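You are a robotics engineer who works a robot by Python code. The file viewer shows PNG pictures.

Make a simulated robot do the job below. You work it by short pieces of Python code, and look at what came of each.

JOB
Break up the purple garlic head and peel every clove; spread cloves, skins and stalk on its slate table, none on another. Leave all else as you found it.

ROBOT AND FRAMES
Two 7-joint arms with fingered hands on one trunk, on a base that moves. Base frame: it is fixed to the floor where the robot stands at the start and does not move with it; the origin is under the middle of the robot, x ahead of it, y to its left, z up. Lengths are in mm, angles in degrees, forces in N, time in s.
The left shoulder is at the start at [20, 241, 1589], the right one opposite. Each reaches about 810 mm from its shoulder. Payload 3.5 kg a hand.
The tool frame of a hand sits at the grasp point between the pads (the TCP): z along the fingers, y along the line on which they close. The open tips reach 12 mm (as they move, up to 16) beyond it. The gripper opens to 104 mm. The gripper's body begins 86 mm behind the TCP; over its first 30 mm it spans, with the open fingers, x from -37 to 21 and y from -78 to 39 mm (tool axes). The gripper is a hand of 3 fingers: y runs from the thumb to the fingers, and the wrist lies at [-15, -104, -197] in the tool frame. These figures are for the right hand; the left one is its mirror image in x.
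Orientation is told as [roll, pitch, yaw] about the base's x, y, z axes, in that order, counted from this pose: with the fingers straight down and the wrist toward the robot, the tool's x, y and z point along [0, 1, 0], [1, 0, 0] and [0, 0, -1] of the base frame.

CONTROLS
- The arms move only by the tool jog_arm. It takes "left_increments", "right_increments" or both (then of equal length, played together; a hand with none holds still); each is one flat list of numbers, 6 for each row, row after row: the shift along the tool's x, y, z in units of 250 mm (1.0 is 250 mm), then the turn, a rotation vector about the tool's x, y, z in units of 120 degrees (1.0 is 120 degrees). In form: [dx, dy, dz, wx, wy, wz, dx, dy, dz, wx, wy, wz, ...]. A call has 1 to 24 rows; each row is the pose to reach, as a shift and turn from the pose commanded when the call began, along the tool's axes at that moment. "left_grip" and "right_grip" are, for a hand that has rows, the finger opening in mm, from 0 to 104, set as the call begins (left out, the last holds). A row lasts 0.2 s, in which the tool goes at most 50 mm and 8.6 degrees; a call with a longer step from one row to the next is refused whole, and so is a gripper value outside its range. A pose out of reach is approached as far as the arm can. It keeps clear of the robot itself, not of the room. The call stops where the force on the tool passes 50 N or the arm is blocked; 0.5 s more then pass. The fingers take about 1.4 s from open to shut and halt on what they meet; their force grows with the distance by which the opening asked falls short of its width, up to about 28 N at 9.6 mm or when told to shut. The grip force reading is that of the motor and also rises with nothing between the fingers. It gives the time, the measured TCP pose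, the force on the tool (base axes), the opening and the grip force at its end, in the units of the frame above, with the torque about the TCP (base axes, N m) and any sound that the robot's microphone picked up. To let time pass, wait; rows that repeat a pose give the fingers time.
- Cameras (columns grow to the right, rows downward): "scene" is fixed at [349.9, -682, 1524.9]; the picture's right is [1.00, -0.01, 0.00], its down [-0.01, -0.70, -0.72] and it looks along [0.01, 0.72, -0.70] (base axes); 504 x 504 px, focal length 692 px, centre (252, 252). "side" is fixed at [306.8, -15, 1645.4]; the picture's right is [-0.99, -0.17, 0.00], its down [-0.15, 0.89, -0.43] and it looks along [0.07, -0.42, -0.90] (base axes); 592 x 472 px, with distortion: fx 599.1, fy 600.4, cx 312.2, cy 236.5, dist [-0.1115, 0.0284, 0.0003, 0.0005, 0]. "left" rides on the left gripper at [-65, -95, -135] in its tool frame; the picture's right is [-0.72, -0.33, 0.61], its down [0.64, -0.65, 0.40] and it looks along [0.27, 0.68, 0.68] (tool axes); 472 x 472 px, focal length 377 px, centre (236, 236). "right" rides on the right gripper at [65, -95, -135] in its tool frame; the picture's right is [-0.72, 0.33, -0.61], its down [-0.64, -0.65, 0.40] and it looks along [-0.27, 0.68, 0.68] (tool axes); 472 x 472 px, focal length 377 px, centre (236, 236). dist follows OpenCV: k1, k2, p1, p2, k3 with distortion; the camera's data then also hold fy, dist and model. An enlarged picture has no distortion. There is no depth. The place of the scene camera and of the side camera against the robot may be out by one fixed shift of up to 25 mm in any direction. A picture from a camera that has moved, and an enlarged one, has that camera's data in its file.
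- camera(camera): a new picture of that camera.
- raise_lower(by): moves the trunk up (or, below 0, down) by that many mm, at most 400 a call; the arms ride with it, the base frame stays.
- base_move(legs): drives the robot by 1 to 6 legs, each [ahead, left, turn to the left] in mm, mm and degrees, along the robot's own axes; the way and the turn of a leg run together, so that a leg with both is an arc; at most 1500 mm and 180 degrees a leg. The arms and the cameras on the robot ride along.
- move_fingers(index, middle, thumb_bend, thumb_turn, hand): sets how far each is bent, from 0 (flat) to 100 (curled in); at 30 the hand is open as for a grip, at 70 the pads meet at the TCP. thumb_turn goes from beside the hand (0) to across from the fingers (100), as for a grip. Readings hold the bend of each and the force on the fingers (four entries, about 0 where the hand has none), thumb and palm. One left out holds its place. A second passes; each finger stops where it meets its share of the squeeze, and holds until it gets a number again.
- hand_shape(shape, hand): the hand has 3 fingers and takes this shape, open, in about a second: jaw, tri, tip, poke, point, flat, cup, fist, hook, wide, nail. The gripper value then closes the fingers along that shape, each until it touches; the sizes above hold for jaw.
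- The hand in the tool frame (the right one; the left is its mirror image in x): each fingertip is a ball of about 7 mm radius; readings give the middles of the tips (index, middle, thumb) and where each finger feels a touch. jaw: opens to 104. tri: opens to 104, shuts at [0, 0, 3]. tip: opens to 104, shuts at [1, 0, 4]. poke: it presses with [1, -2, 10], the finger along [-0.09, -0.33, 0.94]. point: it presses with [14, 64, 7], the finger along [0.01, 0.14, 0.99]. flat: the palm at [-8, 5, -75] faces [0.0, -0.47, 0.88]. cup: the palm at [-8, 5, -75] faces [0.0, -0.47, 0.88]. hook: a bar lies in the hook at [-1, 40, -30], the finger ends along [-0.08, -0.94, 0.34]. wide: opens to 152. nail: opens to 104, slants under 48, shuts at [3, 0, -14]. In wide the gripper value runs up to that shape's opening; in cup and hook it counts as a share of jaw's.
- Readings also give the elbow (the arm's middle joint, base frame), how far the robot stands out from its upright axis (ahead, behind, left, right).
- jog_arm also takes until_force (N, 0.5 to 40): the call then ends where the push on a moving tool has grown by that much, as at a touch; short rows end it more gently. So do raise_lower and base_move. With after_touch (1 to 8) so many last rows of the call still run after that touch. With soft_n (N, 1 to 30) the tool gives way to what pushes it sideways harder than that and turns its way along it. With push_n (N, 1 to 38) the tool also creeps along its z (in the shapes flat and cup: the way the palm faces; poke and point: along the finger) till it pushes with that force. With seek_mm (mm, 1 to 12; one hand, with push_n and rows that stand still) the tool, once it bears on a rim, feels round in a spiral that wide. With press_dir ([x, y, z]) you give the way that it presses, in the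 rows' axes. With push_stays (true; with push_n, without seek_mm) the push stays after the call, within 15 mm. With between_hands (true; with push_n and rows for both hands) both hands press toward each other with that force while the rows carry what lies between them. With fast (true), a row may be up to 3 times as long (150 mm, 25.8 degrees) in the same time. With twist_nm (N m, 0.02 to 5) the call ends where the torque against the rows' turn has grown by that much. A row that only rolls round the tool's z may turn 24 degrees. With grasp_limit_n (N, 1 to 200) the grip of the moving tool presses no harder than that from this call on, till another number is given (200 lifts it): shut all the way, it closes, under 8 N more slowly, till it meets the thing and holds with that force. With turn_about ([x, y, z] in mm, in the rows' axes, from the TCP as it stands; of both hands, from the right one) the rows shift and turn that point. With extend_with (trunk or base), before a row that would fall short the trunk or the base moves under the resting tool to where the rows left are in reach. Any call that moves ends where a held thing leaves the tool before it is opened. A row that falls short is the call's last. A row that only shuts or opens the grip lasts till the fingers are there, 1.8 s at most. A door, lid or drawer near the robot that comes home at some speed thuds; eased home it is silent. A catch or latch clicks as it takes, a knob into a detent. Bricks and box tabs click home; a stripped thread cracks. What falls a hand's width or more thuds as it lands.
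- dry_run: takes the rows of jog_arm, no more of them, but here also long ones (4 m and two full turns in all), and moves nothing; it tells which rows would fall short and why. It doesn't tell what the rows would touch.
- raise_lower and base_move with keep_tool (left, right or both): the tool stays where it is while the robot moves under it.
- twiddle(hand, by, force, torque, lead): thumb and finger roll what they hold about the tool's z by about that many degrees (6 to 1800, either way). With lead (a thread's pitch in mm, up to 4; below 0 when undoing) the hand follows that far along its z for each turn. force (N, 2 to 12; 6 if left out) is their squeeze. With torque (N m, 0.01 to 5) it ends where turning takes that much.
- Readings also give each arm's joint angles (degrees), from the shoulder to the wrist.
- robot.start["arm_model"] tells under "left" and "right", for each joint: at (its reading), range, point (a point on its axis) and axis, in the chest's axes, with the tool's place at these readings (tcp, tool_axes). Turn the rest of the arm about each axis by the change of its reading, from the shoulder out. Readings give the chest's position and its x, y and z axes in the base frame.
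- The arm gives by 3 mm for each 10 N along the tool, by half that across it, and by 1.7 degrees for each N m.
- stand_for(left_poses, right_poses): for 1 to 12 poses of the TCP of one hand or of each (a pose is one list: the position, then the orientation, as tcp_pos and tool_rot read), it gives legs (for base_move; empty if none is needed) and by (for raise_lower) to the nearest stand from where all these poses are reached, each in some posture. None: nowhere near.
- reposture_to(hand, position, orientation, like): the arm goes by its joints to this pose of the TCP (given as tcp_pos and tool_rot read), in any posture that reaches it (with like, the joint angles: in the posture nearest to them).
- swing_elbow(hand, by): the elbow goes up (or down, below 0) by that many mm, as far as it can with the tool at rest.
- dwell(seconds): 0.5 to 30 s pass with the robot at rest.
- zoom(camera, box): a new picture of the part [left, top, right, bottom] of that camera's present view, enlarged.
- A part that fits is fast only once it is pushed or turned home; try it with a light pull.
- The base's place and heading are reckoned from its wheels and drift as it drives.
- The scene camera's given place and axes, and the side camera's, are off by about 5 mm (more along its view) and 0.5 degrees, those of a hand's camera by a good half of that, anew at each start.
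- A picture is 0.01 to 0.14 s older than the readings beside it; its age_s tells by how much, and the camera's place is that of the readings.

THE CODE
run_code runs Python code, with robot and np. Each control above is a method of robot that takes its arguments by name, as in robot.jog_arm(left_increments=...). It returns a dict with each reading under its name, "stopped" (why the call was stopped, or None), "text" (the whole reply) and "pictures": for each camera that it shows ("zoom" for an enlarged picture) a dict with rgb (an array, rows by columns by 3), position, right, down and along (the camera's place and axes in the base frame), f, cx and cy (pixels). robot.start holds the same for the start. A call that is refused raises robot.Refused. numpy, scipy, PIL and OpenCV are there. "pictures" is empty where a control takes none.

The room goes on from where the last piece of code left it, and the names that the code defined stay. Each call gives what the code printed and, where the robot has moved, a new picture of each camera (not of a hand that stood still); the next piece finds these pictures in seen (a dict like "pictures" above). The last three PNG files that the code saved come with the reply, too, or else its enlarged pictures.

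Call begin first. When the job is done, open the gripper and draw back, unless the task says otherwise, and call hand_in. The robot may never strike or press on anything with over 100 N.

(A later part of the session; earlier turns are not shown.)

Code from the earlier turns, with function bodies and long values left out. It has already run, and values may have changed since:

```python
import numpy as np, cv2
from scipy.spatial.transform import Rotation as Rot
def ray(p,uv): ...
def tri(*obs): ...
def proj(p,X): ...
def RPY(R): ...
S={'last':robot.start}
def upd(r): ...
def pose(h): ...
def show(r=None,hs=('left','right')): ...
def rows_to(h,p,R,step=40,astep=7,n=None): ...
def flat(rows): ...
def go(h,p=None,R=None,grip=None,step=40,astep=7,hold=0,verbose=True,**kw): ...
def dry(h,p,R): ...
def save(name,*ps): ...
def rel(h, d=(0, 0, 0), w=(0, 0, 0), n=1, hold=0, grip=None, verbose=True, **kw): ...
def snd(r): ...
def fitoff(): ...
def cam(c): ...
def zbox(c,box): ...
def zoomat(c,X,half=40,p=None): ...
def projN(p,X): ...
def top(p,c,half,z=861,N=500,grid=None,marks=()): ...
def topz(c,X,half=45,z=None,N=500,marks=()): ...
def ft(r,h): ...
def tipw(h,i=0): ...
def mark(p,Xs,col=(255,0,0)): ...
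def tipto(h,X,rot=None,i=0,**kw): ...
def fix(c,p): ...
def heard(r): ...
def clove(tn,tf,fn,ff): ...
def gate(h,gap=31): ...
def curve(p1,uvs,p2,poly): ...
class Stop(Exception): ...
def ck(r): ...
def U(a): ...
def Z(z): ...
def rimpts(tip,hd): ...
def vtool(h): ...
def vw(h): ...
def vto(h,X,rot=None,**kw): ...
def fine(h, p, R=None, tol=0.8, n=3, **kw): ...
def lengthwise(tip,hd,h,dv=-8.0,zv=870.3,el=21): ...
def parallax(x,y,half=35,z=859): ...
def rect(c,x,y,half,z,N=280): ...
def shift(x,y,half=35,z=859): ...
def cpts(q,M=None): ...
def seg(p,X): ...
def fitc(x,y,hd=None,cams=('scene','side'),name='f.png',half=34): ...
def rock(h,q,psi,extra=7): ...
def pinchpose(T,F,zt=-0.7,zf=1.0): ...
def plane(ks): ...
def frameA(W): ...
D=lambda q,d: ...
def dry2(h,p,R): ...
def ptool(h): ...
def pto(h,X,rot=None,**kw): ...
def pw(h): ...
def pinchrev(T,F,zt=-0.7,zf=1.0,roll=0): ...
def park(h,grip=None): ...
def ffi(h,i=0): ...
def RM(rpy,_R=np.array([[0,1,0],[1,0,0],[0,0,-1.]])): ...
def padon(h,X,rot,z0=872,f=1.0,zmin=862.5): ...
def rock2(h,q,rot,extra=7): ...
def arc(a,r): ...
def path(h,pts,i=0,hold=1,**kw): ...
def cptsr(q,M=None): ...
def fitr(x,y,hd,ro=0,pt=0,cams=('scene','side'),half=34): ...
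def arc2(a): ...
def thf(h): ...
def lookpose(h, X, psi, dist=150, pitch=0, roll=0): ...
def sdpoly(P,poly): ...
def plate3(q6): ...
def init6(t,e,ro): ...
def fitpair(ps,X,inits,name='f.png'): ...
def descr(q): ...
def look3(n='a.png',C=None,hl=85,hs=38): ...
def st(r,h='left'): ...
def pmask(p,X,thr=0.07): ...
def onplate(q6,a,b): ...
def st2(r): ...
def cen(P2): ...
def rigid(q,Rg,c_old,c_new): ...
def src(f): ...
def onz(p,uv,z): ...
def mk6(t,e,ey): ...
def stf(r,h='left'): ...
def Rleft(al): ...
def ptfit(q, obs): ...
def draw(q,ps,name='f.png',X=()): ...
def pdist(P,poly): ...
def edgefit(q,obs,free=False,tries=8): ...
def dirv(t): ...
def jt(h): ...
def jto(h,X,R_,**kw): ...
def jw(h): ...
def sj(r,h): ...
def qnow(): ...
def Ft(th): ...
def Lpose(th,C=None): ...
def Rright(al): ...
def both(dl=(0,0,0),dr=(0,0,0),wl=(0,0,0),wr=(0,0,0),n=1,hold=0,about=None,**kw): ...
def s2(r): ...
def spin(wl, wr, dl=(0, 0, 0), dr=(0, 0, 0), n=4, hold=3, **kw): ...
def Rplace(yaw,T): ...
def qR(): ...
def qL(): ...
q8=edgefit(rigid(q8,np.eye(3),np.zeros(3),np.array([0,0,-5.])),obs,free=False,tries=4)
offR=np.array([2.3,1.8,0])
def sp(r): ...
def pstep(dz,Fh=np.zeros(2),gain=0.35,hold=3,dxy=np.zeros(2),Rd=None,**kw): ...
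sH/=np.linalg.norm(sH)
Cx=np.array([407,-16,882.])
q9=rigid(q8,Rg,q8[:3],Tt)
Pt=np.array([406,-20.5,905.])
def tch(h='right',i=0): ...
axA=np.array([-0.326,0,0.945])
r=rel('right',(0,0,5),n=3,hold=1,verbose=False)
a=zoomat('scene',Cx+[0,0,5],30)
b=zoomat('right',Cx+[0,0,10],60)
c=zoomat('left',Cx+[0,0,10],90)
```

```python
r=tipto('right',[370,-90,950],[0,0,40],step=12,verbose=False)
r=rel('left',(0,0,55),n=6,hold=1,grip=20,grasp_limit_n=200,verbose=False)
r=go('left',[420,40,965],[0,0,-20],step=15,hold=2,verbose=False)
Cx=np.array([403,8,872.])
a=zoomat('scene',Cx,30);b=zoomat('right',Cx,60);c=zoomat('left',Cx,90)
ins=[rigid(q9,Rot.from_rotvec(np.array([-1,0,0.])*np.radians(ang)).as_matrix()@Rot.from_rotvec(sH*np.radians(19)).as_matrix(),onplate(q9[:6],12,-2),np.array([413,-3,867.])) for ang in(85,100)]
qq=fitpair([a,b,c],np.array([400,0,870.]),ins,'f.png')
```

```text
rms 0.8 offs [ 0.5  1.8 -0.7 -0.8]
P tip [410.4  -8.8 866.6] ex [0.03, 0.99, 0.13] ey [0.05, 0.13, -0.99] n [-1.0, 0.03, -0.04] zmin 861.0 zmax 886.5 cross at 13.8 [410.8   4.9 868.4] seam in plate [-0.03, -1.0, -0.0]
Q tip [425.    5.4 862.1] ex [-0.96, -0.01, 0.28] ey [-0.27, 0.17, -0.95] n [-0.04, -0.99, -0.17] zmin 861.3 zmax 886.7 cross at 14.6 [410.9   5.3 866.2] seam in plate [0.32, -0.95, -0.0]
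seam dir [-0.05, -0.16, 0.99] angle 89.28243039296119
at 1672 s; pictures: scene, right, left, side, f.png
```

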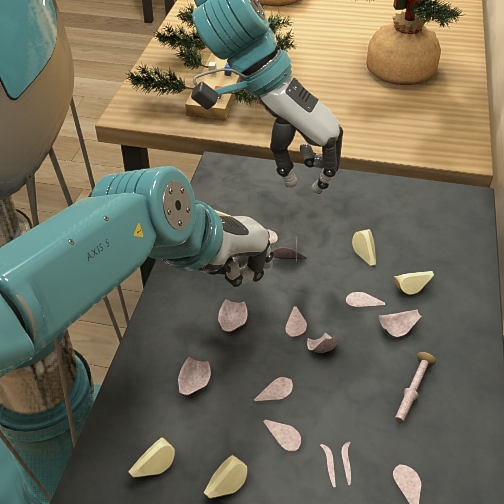

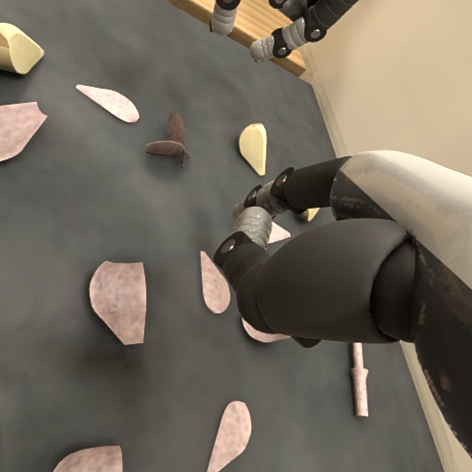

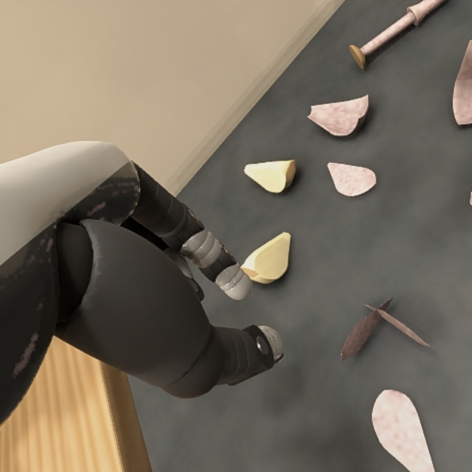

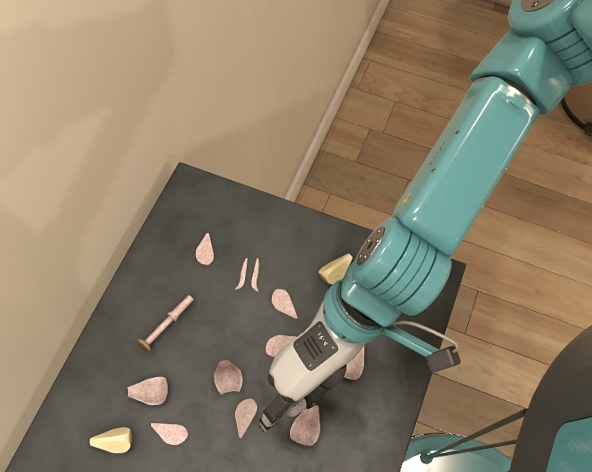

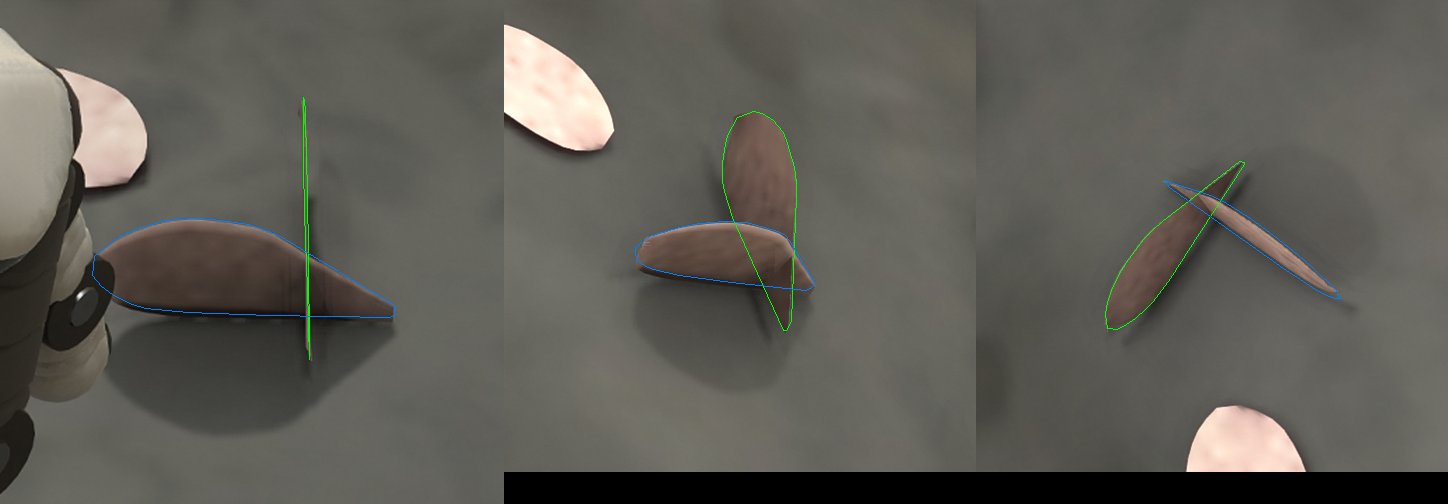

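```python
r=go('left',[470,150,1020],[0,0,-60],step=25,verbose=False)
r=upd(robot.hand_shape(shape='point',hand='left'))
r=upd(robot.hand_shape(shape='tip',hand='right'))
r=rel('right',(0,0,0),n=1,hold=8,grip=12,verbose=False);print(r['right_fingertips'])
q10=qq[:12].copy();q10[[2,8]]-=1.3
qA=q10[:6];RA=plate3(qA)[1];yA=-RA[:,2]
z_=-(RA[:,0]*np.cos(np.radians(52))-RA[:,1]*np.sin(np.radians(52)));RRp=np.stack([np.cross(yA,z_),yA,z_],1)
PA=onplate(qA,31,-7.5);print(PA,RRp.round(2));dry2('right',PA,RRp)
r=pto('right',PA+offR-z_*60,RRp,step=20,astep=7,hold=2,verbose=False);st(r,'right');print([l for l in r['text'].split('\n') if 'short' in l])
r=pto('right',PA+offR-z_*18,RRp,step=5,hold=2,verbose=False);st(r,'right')
a=zoomat('scene',PA,36);b=zoomat('right',PA,80);c=zoomat('left',PA,60)
draw(q10,[a,b,c],'a.png',X=[PA,pw('right')])
```

```text
[[0.3, 13.4, 4.3], [-9.5, -4.2, -46.9], [-0.7, -14.1, 2.8]]
[410.9  21.  876.8] [[ 0.1  1.   0. ]
 [ 0.9 -0.  -0.5]
 [-0.5  0.  -0.9]]
right [411.  21. 877.]  right hand would fall short: row 6 (row 6: the arm would meet the robot's body; short by 24.0 mm and 6.0 degrees; the last pose is in reach with the trunk moved by -100.0
[402.1  24.6 928.8] F [-0.2, 0.3, -0.2] ff 0.0 0.0 open 9.6 None 
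["right hand out of reach, approached as far as the arm can: row 10 (row 10: the arm would meet the robot's body; short by 8.0 mm and 2.0 degrees)"]
[407.4  28.7 916.3] F [-0.4, 0.3, 0.1] ff 0.0 0.0 open 9.6 None
at 1685 s; pictures: scene, right, left, side, a.png
```

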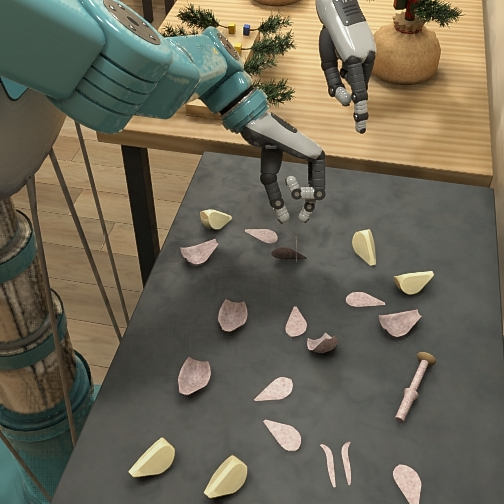

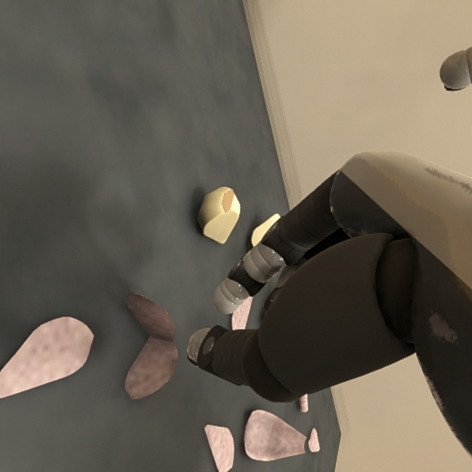

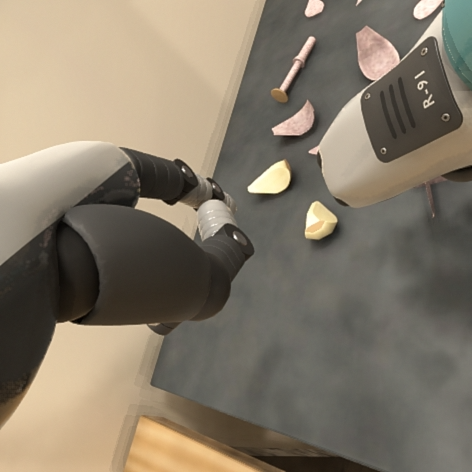

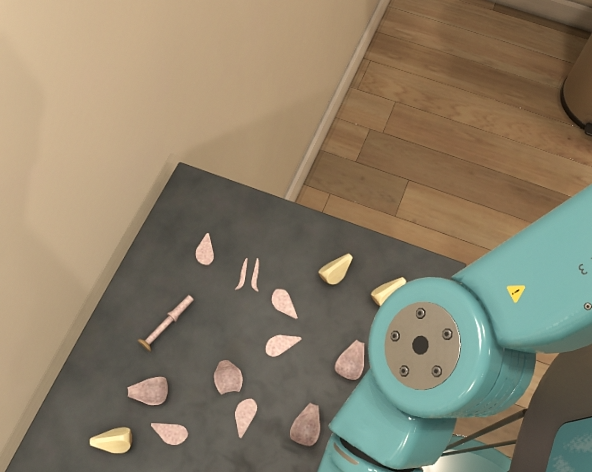

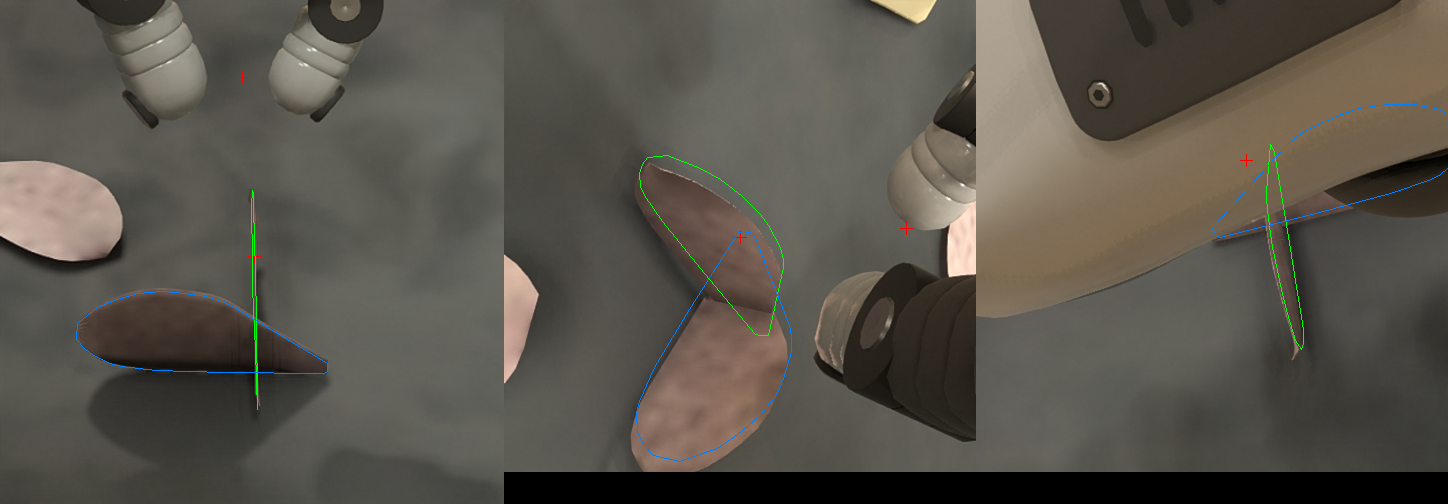

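```python
for ro,yw in[(-30,10),(-30,20),(-24,10),(-24,15),(-18,0),(-18,10)]:
    dry2('right',PA+offR+[0,0,3],[ro,0,yw])
```

```text
right [413.  23. 880.] [-30.   0.  10.] right hand would fall short: row 2, 3, 4, 5, 6 (row 2: the arm would meet the robot's body; short by 5.0 mm and 1.0 degrees; the last pose is in reach with the trunk move
right [413.  23. 880.] [-30.   0.  20.] every row is in reach
right [413.  23. 880.] [-24.   0.  10.] every row is in reach
right [413.  23. 880.] [-24.   0.  15.] every row is in reach
right [413.  23. 880.] [-18.   0.   0.] every row is in reach
right [413.  23. 880.] [-18.   0.  10.] every row is in reach
at 1685 s; pictures: scene, side
```

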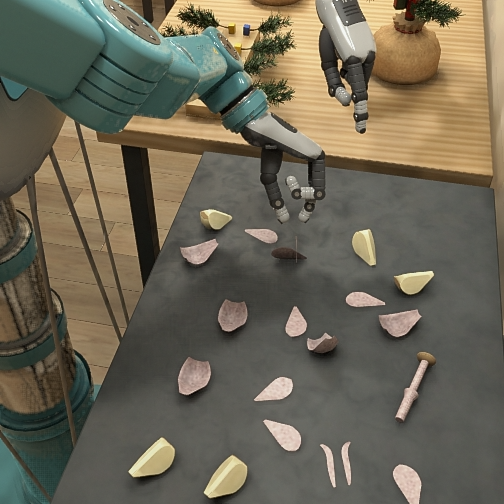

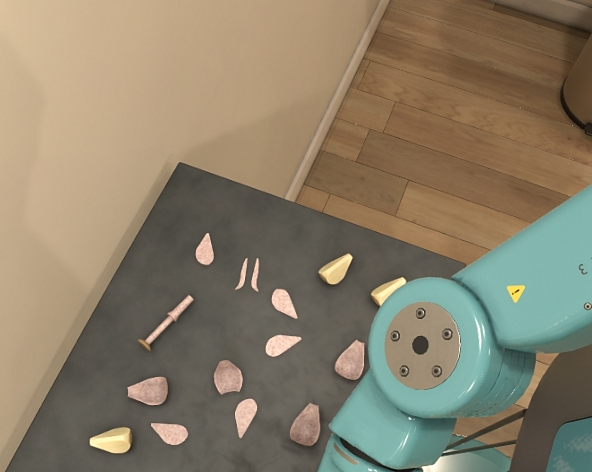

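```python
RRp=RM([-27,0,16]);z_=RRp[:,2];PA=onplate(qA,32.5,-7.5);oR=np.array([1.2,1.8,0])
r=pto('right',PA+oR-z_*24,RRp,grip=15,step=6,astep=4,hold=3,verbose=False);st(r,'right');print([l for l in r['text'].split('\n') if 'short' in l])
r=pto('right',PA+oR,RRp,step=3,hold=2,until_force=3,verbose=False);st(r,'right');print([l for l in r['text'].split('\n') if 'short' in l])
r=pto('right',PA+oR,RRp,step=3,hold=2,verbose=False);st(r,'right')
a0=zoomat('scene',PA,36)
r=rel('right',(0,0,0),n=1,hold=10,grip=0,grasp_limit_n=3,verbose=False);st(r,'right')
r=rel('right',(0,0,20),n=4,hold=1,verbose=False);st(r,'right')
Cx=PA+[-8,-10,15]
a=zoomat('scene',Cx,36);b=zoomat('right',Cx,100);c=zoomat('left',Cx,60)
save('b.png',a0);save('a.png',a,b,c)
```

```text
[409.9  35.7 899.3] F [0.0, -0.5, -0.9] ff 0.0 0.0 open 13.4 None 
[]
[410.7  24.3 876. ] F [-0.8, 0.0, -0.3] ff 0.1 0.0 open 13.4 None 
[]
[412.8  25.1 877.8] F [0.4, -0.6, -0.1] ff 0.0 0.0 open 13.4 None 
[412.1  25.7 876.7] F [0.5, 0.4, 0.1] ff 3.4 3.4 open 0.3 None 
[411.4  25.4 896.6] F [0.0, -0.1, 0.5] ff 3.4 3.4 open 0.3 None
at 1693 s; pictures: scene, right, side, b.png, a.png
```

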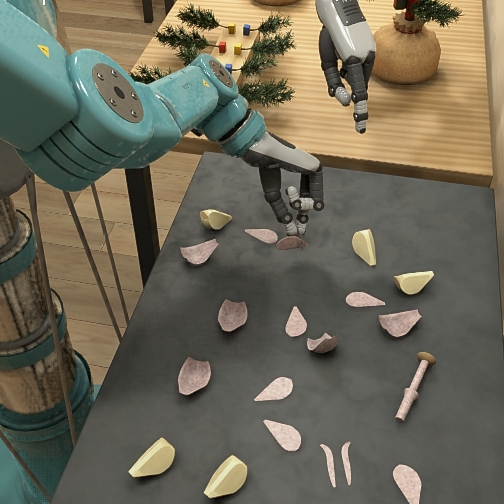

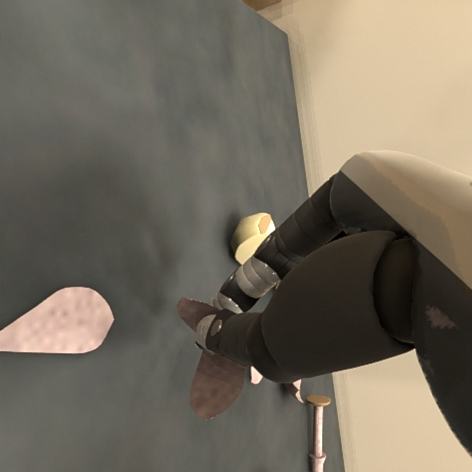

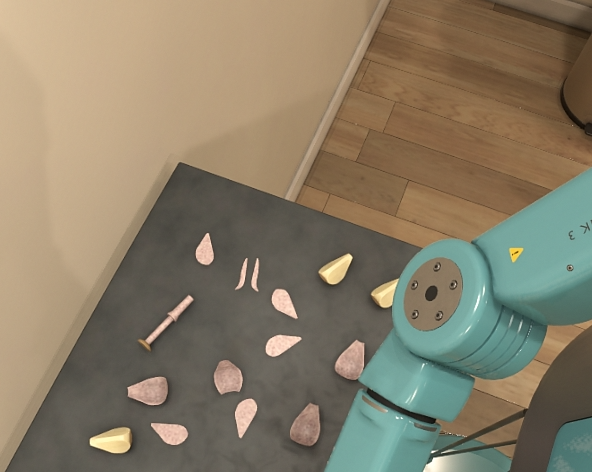

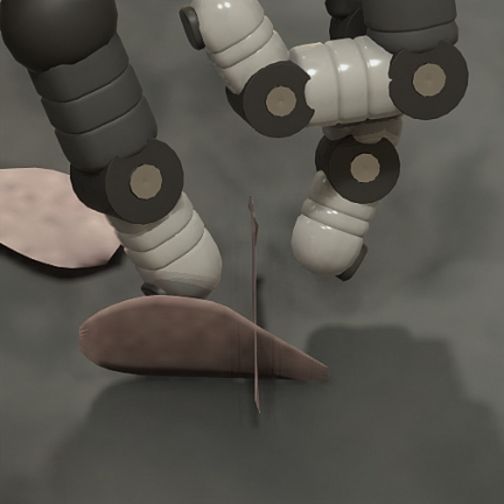

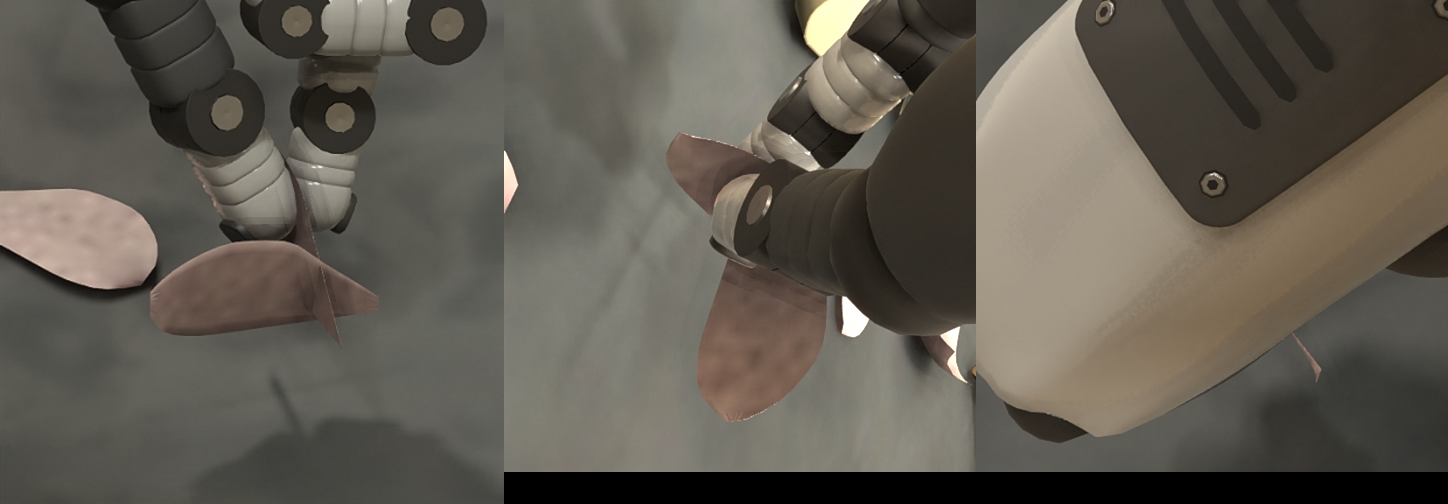

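```python
obs=[(1,a,[(151,293),(165,275),(200,255),(240,241),(275,240),(300,248),(330,268),(377,296),(378,311),(320,319),(250,328),(190,335),(165,333),(152,320)]),
(0,a,[(340,346),(315,310),(330,300),(318,255),(305,200)]),
(0,b,[(175,133),(210,140),(250,155),(163,157),(168,175),(185,198),(205,215)]),
(1,b,[(222,260),(205,320),(194,370),(197,398),(225,421),(260,412),(300,378),(318,340),(322,300)])]
# standard joint geometry (q8) carried to the present pose
Rg=Rot.from_euler('z',18,degrees=True).as_matrix()@plate3(q10[:6])[1]@plate3(q8[:6])[1].T
q0=rigid(q8,Rg,onplate(q8[:6],32.5,-7.5),pw('right')-oR)
q11=edgefit(q0,obs,free=False,tries=4);descr(q11);draw(q11,[a,b,c],'f.png',X=[pw('right')])
RA11=plate3(q11[:6])[1];print('pinch on A',(RA11.T@(pw('right')-oR-q11[:3])).round(1))
pR,RR=pose('right');q4=q11.copy()
def Rplace2(yaw,T,lean=19.5):
    Rt=Rot.from_euler('z',yaw,degrees=True).as_matrix()@plate3(mk6([0,0,0],[-np.sin(np.radians(lean)),0,np.cos(np.radians(lean))],[0,1,0]))[1]
    Rg=Rt@RA11.T
    return np.array(T)+Rg@(pR-oR-q11[:3])+oR,Rg@RR
for yaw in(0,15,30):
    p_,R_=Rplace2(yaw,[430,-15,861]);print(yaw,'wrist',(p_+R_@[-15,-104,-197]).round(),'cam',(p_+R_@[65,-95,-135]).round(),end=' ');dry2('right',p_,R_)
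```

```text
rms 0.43 x [-0.0, 0.0, -0.0, 0.0, -4.87, 2.5]
P tip [417.6 -10.5 890.2] ex [-0.27, 0.96, 0.1] ey [-0.06, 0.09, -0.99] n [-0.96, -0.27, 0.03] zmin 883.5 zmax 909.1 cross at 12.7 [414.2   1.7 891.5] seam in plate [0.03, -1.0, 0.0]
Q tip [427.6   6.  885. ] ex [-0.89, -0.28, 0.35] ey [-0.35, -0.03, -0.93] n [0.28, -0.96, -0.07] zmin 884.3 zmax 912.2 cross at 15.0 [414.1   1.8 890.2] seam in plate [0.32, -0.95, 0.0]
seam dir [0.05, -0.06, 1.0] angle 89.49094747400783
pinch on A [35.3 -2.8 -1.9]
0 wrist [ 285. -189.  948.] cam [285. -94. 983.] right [421. -20. 896.]  every row is in reach
15 wrist [ 336. -221.  948.] cam [ 311. -129.  983.] right [423. -22. 896.]  every row is in reach
30 wrist [ 393. -239.  948.] cam [ 345. -156.  983.] right [426. -24. 896.]  right hand would fall short: row 6 (row 6: the arm is stretched; short by 4.0 mm and 7.0 degrees; the last pose is in reach with the trunk moved by -100.0 mm; with extend
at 1693 s; pictures: scene, side, f.png
```

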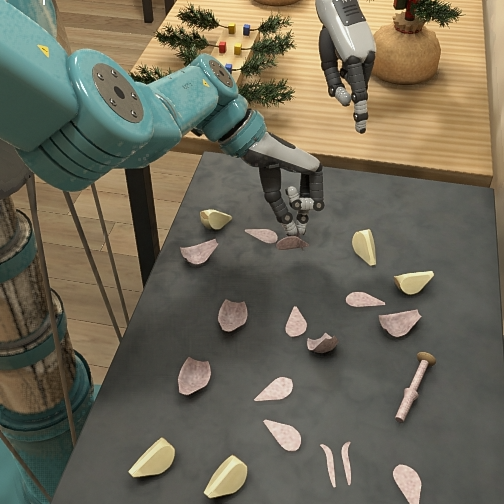

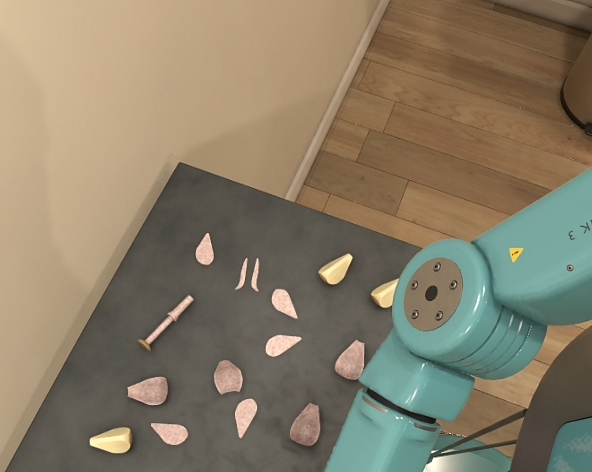

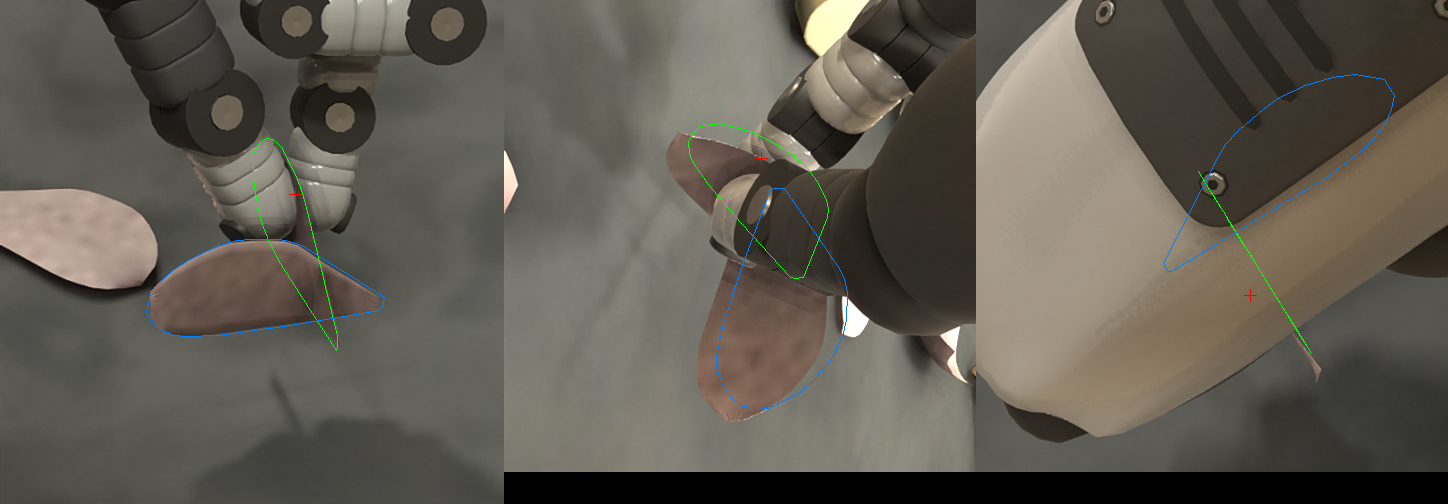

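```python
q11=rigid(q11,np.eye(3),np.zeros(3),4.5*np.array([0.08,0.72,-0.69]));q4=q11.copy()
r=rel('right',(5,-20,30),n=4,verbose=False)
p_,R_=Rplace2(0,[430,-12,880],lean=14)
r=go('right',p_,R_,step=8,astep=6,hold=2,verbose=False);st(r,'right');show(r,'right');print(r['right_joint angles'],r['right_elbow'])
def qR():
    p_,R_=pose('right');return rigid(q4,R_@RR.T,pR-oR,p_-oR)
r=tipto('left',[420,60,960],[0,-10,-30],step=20,hold=2,verbose=False)
Cx=np.array([415,-15,900.])
a=zoomat('scene',Cx,45);b=zoomat('right',Cx,100);c=zoomat('left',Cx,80)
draw(qR(),[a,b,c],'a.png')
```

```text
[425.4 -16.6 910.7] F [0.2, 0.9, -0.7] ff 3.1 3.1 open 0.3 None 
t 1697.8 stopped None {}
  right p [425.4, -20.1, 912.1] rot [57.8, -14.8, -2.4] F [0.2, 0.9, -0.7] T [-0.01, 0.02, 0.0] open 0.3 gf 3.1 ff [3.1, 0.1, 0.0, 0.0, 3.1, 0.0]
[7.6, 11.0, -34.1, 60.0, -33.6, 20.7, 100.1] [82.1, -279.9, 1136.5]
at 1700 s; pictures: scene, right, left, side, a.png
```

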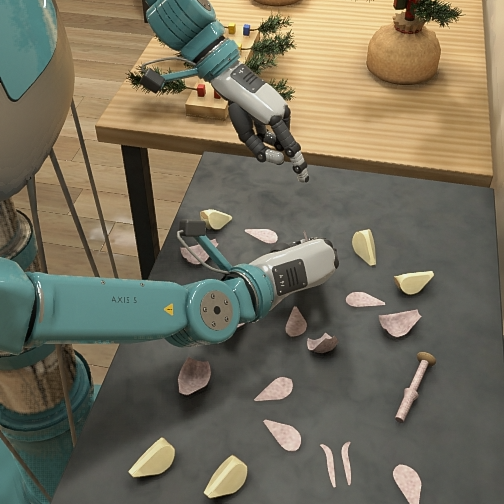

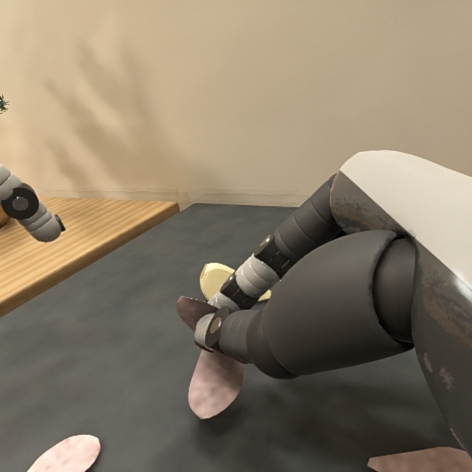

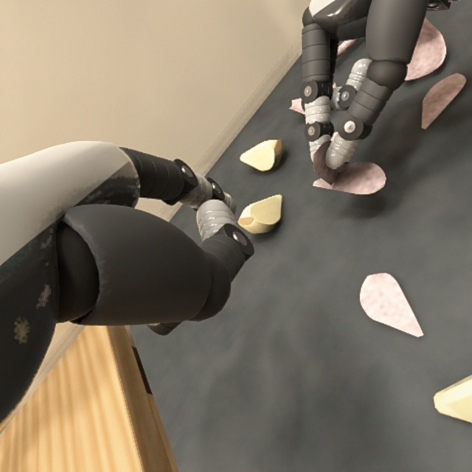

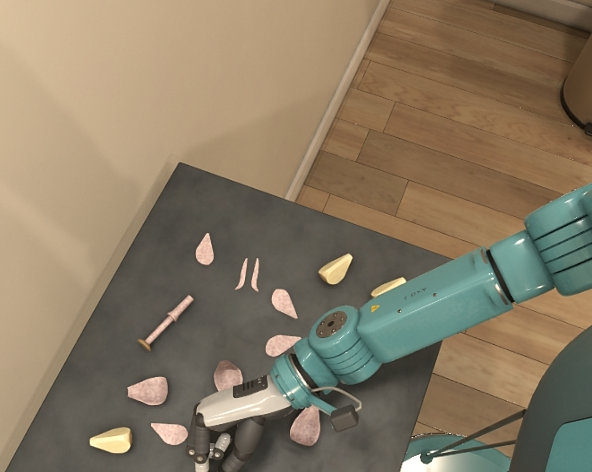

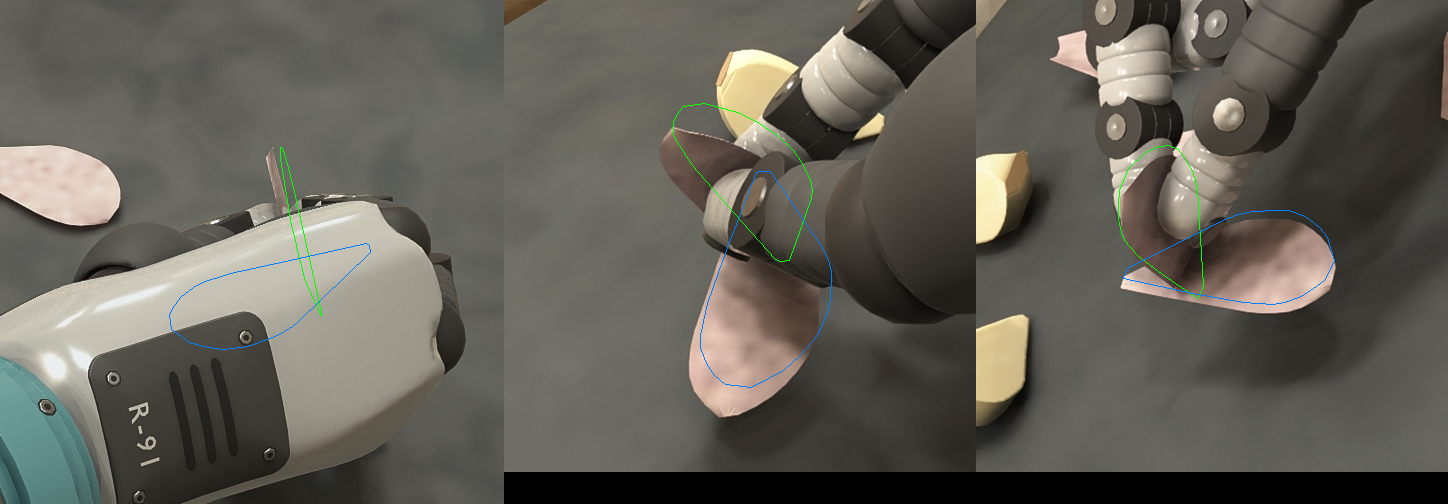

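```python
r=rel('right',(0,0,-12),n=5,until_force=2.5,verbose=False);st(r,'right')
r=rel('right',(0,0,-12),n=20,until_force=2,verbose=False);st(r,'right')
r=rel('right',(-3.5,0,-1.2),n=4,hold=2,verbose=False);st(r,'right')
Cx=np.array([413,-13,882.])
a=zoomat('scene',Cx+[0,0,15],30);b=zoomat('right',Cx,90);c=zoomat('left',Cx,60)
draw(qR(),[a,b,c],'a.png');save('b.png',a,b,c);descr(qR())
```

```text
[424.4 -16.2 898.7] F [-0.6, 0.3, 0.2] ff 3.7 3.6 open 0.3 None 
[424.5 -16.9 891.9] F [0.6, 0.1, 1.8] ff 4.0 3.9 open 0.3 None stopped in row 15 (right hand): the force on the tool change
[421.2 -17.  889.6] F [0.8, 0.4, 1.9] ff 4.2 3.4 open 0.3 None 
P tip [427.4 -12.5 857.8] ex [-0.24, -0.0, 0.97] ey [-0.0, 1.0, 0.0] n [-0.97, -0.0, -0.24] zmin 857.8 zmax 906.9 cross at 12.7 [424.3 -12.5 870.1] seam in plate [0.03, -1.0, 0.0]
Q tip [438.1  -6.4 873.5] ex [-0.92, -0.32, -0.23] ey [-0.3, 0.95, -0.11] n [0.25, -0.03, -0.97] zmin 861.7 zmax 873.6 cross at 15.0 [424.3 -11.2 870.1] seam in plate [0.32, -0.95, -0.0]
seam dir [-0.01, -1.0, 0.03] angle 89.49094747400783
at 1706 s; pictures: scene, right, side, a.png, b.png
```

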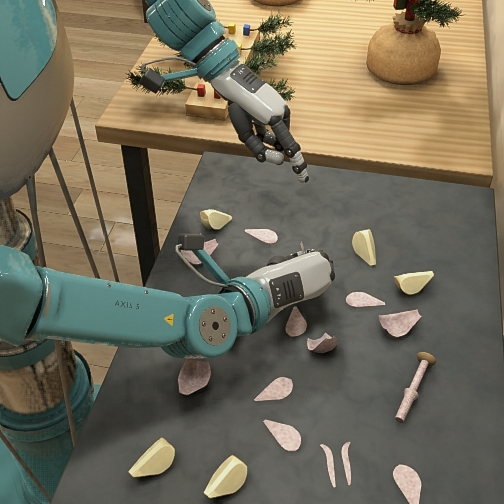

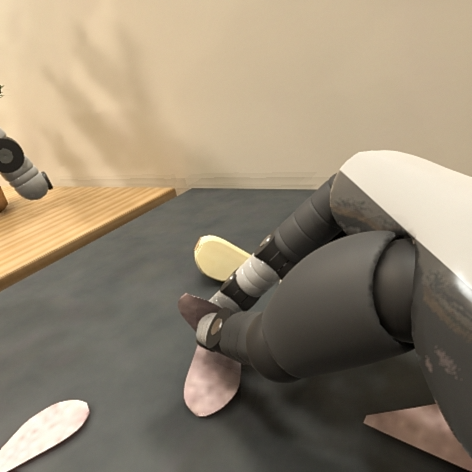

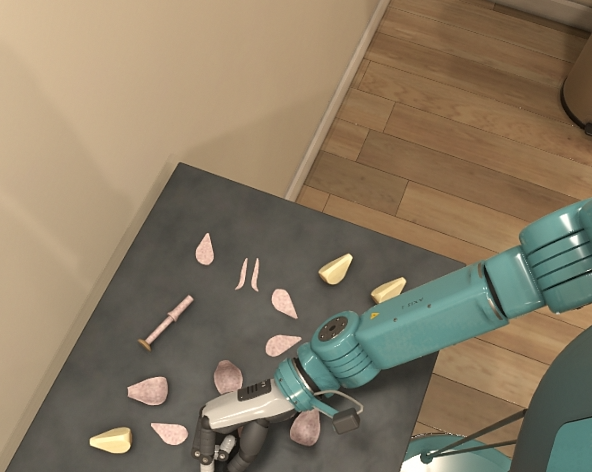

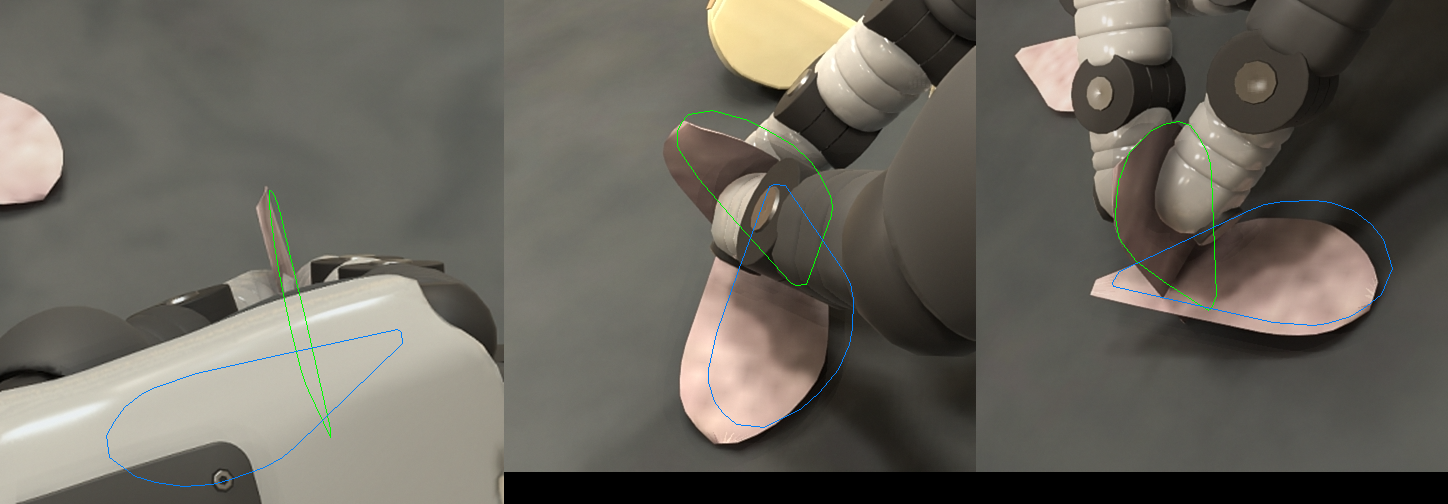

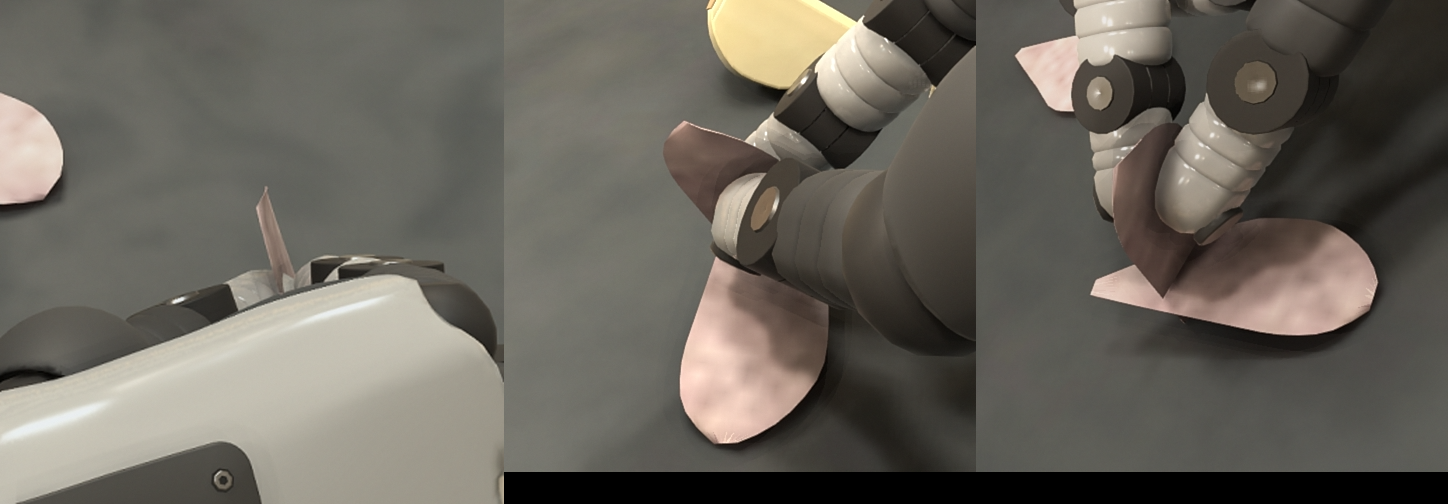

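```python
obs=[(1,c,[(115,294),(122,279),(160,265),(190,312),(250,325),(310,335),(355,330),(390,312),(402,285),(393,250),(365,228),(330,219),(280,219)]),
(0,c,[(189,297),(160,265),(142,230),(137,200),(143,165),(160,140),(180,125),(200,122),(220,245)]),
(0,b,[(182,121),(215,133),(250,146),(162,145),(161,160),(180,195),(207,220)]),
(1,b,[(211,258),(190,320),(176,380),(182,410),(210,441),(235,442),(275,420),(310,380),(323,340)]),
(0,a,[(266,187),(257,207),(263,240),(272,270),(295,272),(280,230)])]
q12=edgefit(qR(),obs,free=False,tries=4);descr(q12);draw(q12,[a,b,c],'f.png')
W=plate3(q12[6:])[0];print('B low',W[W[:,2].argmin()]);W=plate3(q12[:6])[0];Pt=W[W[:,2].argmax()];print('A top',Pt,onplate(q12[:6],50,-2))
```

```text
rms 0.41 x [0.0, -0.0, 0.0, 0.0, 0.44, 4.38, 0.25, -0.35]
P tip [426.5  -6.2 861.9] ex [-0.28, -0.13, 0.95] ey [-0.04, 0.99, 0.12] n [-0.96, -0.01, -0.28] zmin 861.9 zmax 910.0 cross at 12.7 [423.   -7.8 874. ] seam in plate [-0.03, 1.0, -0.0]
Q tip [436.5  -1.7 878.7] ex [-0.9, -0.32, -0.3] ey [-0.33, 0.94, -0.0] n [0.29, 0.1, -0.95] zmin 863.3 zmax 878.7 cross at 15.0 [423.   -6.5 874.1] seam in plate [-0.32, 0.95, -0.0]
seam dir [-0.03, 0.99, 0.09] angle 89.49094747400783
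B low [391.1 -17.9 863.3]
A top [412.5 -12.8 910. ] [412.8 -14.7 909.2]
at 1706 s; pictures: f.png
```

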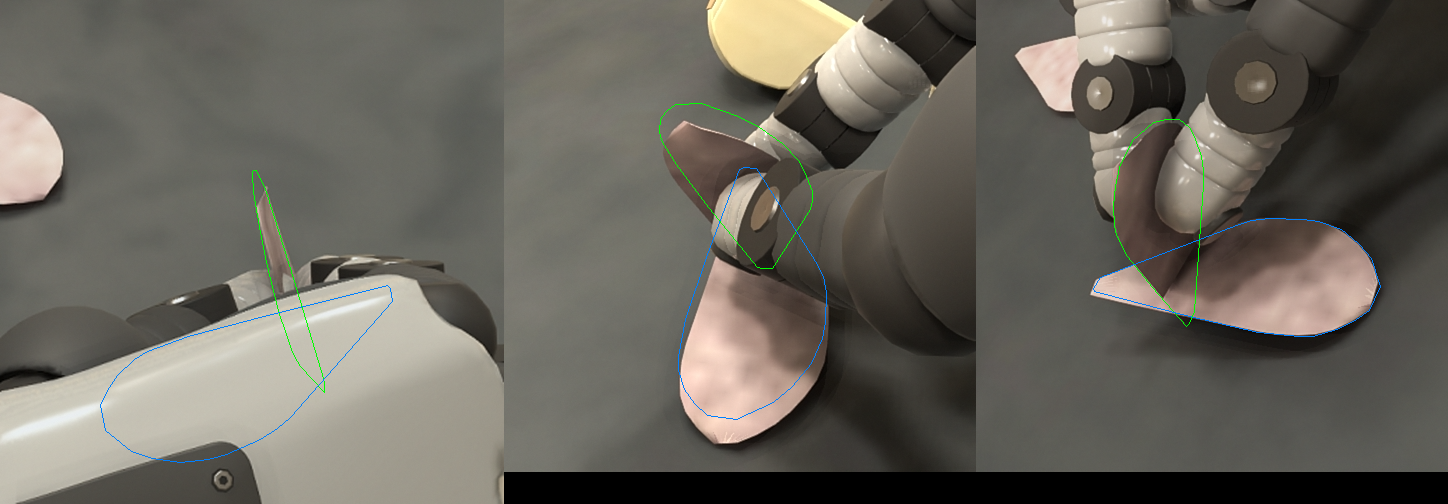

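```python
RLd=RM([0,-10,-20])
def spl(r):
    print('L tip',tipw('left').round(1),'F',r['left_wrist_force'],'ff',r['left_finger forces'][0],max(r['left_finger forces'][1:]),'tch',tch('left'),'| R',pw('right').round(1),'F',r['right_wrist_force'],'ff',r['right_finger forces'][0],r['right_finger forces'][4],heard(r),(r['stopped'] or '')[:45])
def lstep(dz,Fh=np.zeros(2),gain=0.35,hold=2,dxy=np.zeros(2),lim=1.5,**kw):
    r=S['last'];F=np.array(r['left_wrist_force']);p_,R_=pose('left')
    w=Rot.from_matrix(RLd@R_.T).as_rotvec()*0.6
    if np.linalg.norm(w)>np.radians(2.5):w*=np.radians(2.5)/np.linalg.norm(w)
    d=np.r_[np.clip(gain*(F[:2]-Fh),-lim,lim)+dxy,dz]+(Rot.from_rotvec(w).as_matrix()-np.eye(3))@(p_-tipw('left'))
    r=rel('left',d,np.degrees(w),n=3,hold=hold,verbose=False,**kw);spl(r);return r
r=tipto('left',[413,-5,935],[0,-10,-20],step=10,hold=1,verbose=False);spl(r)
r=tipto('left',[413.5,-12.5,919],[0,-10,-20],step=3,hold=2,until_force=3,verbose=False);spl(r)
r=tipto('left',[413.5,-12.5,919],[0,-10,-20],step=3,hold=2,verbose=False);spl(r)
r=rel('left',(0,0,-10),n=20,until_force=2.5,verbose=False);spl(r)
a=zoomat('scene',Cx+[0,0,20],36);b=zoomat('right',Cx+[0,0,10],100);c=zoomat('left',Cx+[0,0,10],100)
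save('b.png',a,b,c)
```

```text
L tip [412.1  -5.2 934.9] F [-0.2, -0.7, 0.1] ff 0.1 0.1 tch None | R [421.3 -16.9 889.7] F [0.4, -0.2, 1.2] ff 3.9 3.7 None 
L tip [413.9 -12.1 919.5] F [0.1, 0.0, -0.4] ff 0.1 0.1 tch None | R [421.4 -17.  889.7] F [0.2, 0.2, 1.1] ff 4.2 3.3 None 
L tip [414.  -13.8 918.5] F [0.0, 0.1, -1.1] ff 0.0 0.1 tch None | R [421.6 -16.9 889.8] F [0.5, 0.3, 1.0] ff 4.3 3.0 None 
L tip [412.4 -14.5 913.2] F [0.3, -1.0, 1.5] ff 1.0 0.1 tch [ 2.9  1.4 -5.6] | R [421.5 -16.9 889.9] F [0.2, 0.5, 1.3] ff 4.0 3.0 None stopped in row 15 (left hand): the force on t
at 1715 s; pictures: scene, left, side, b.png
```

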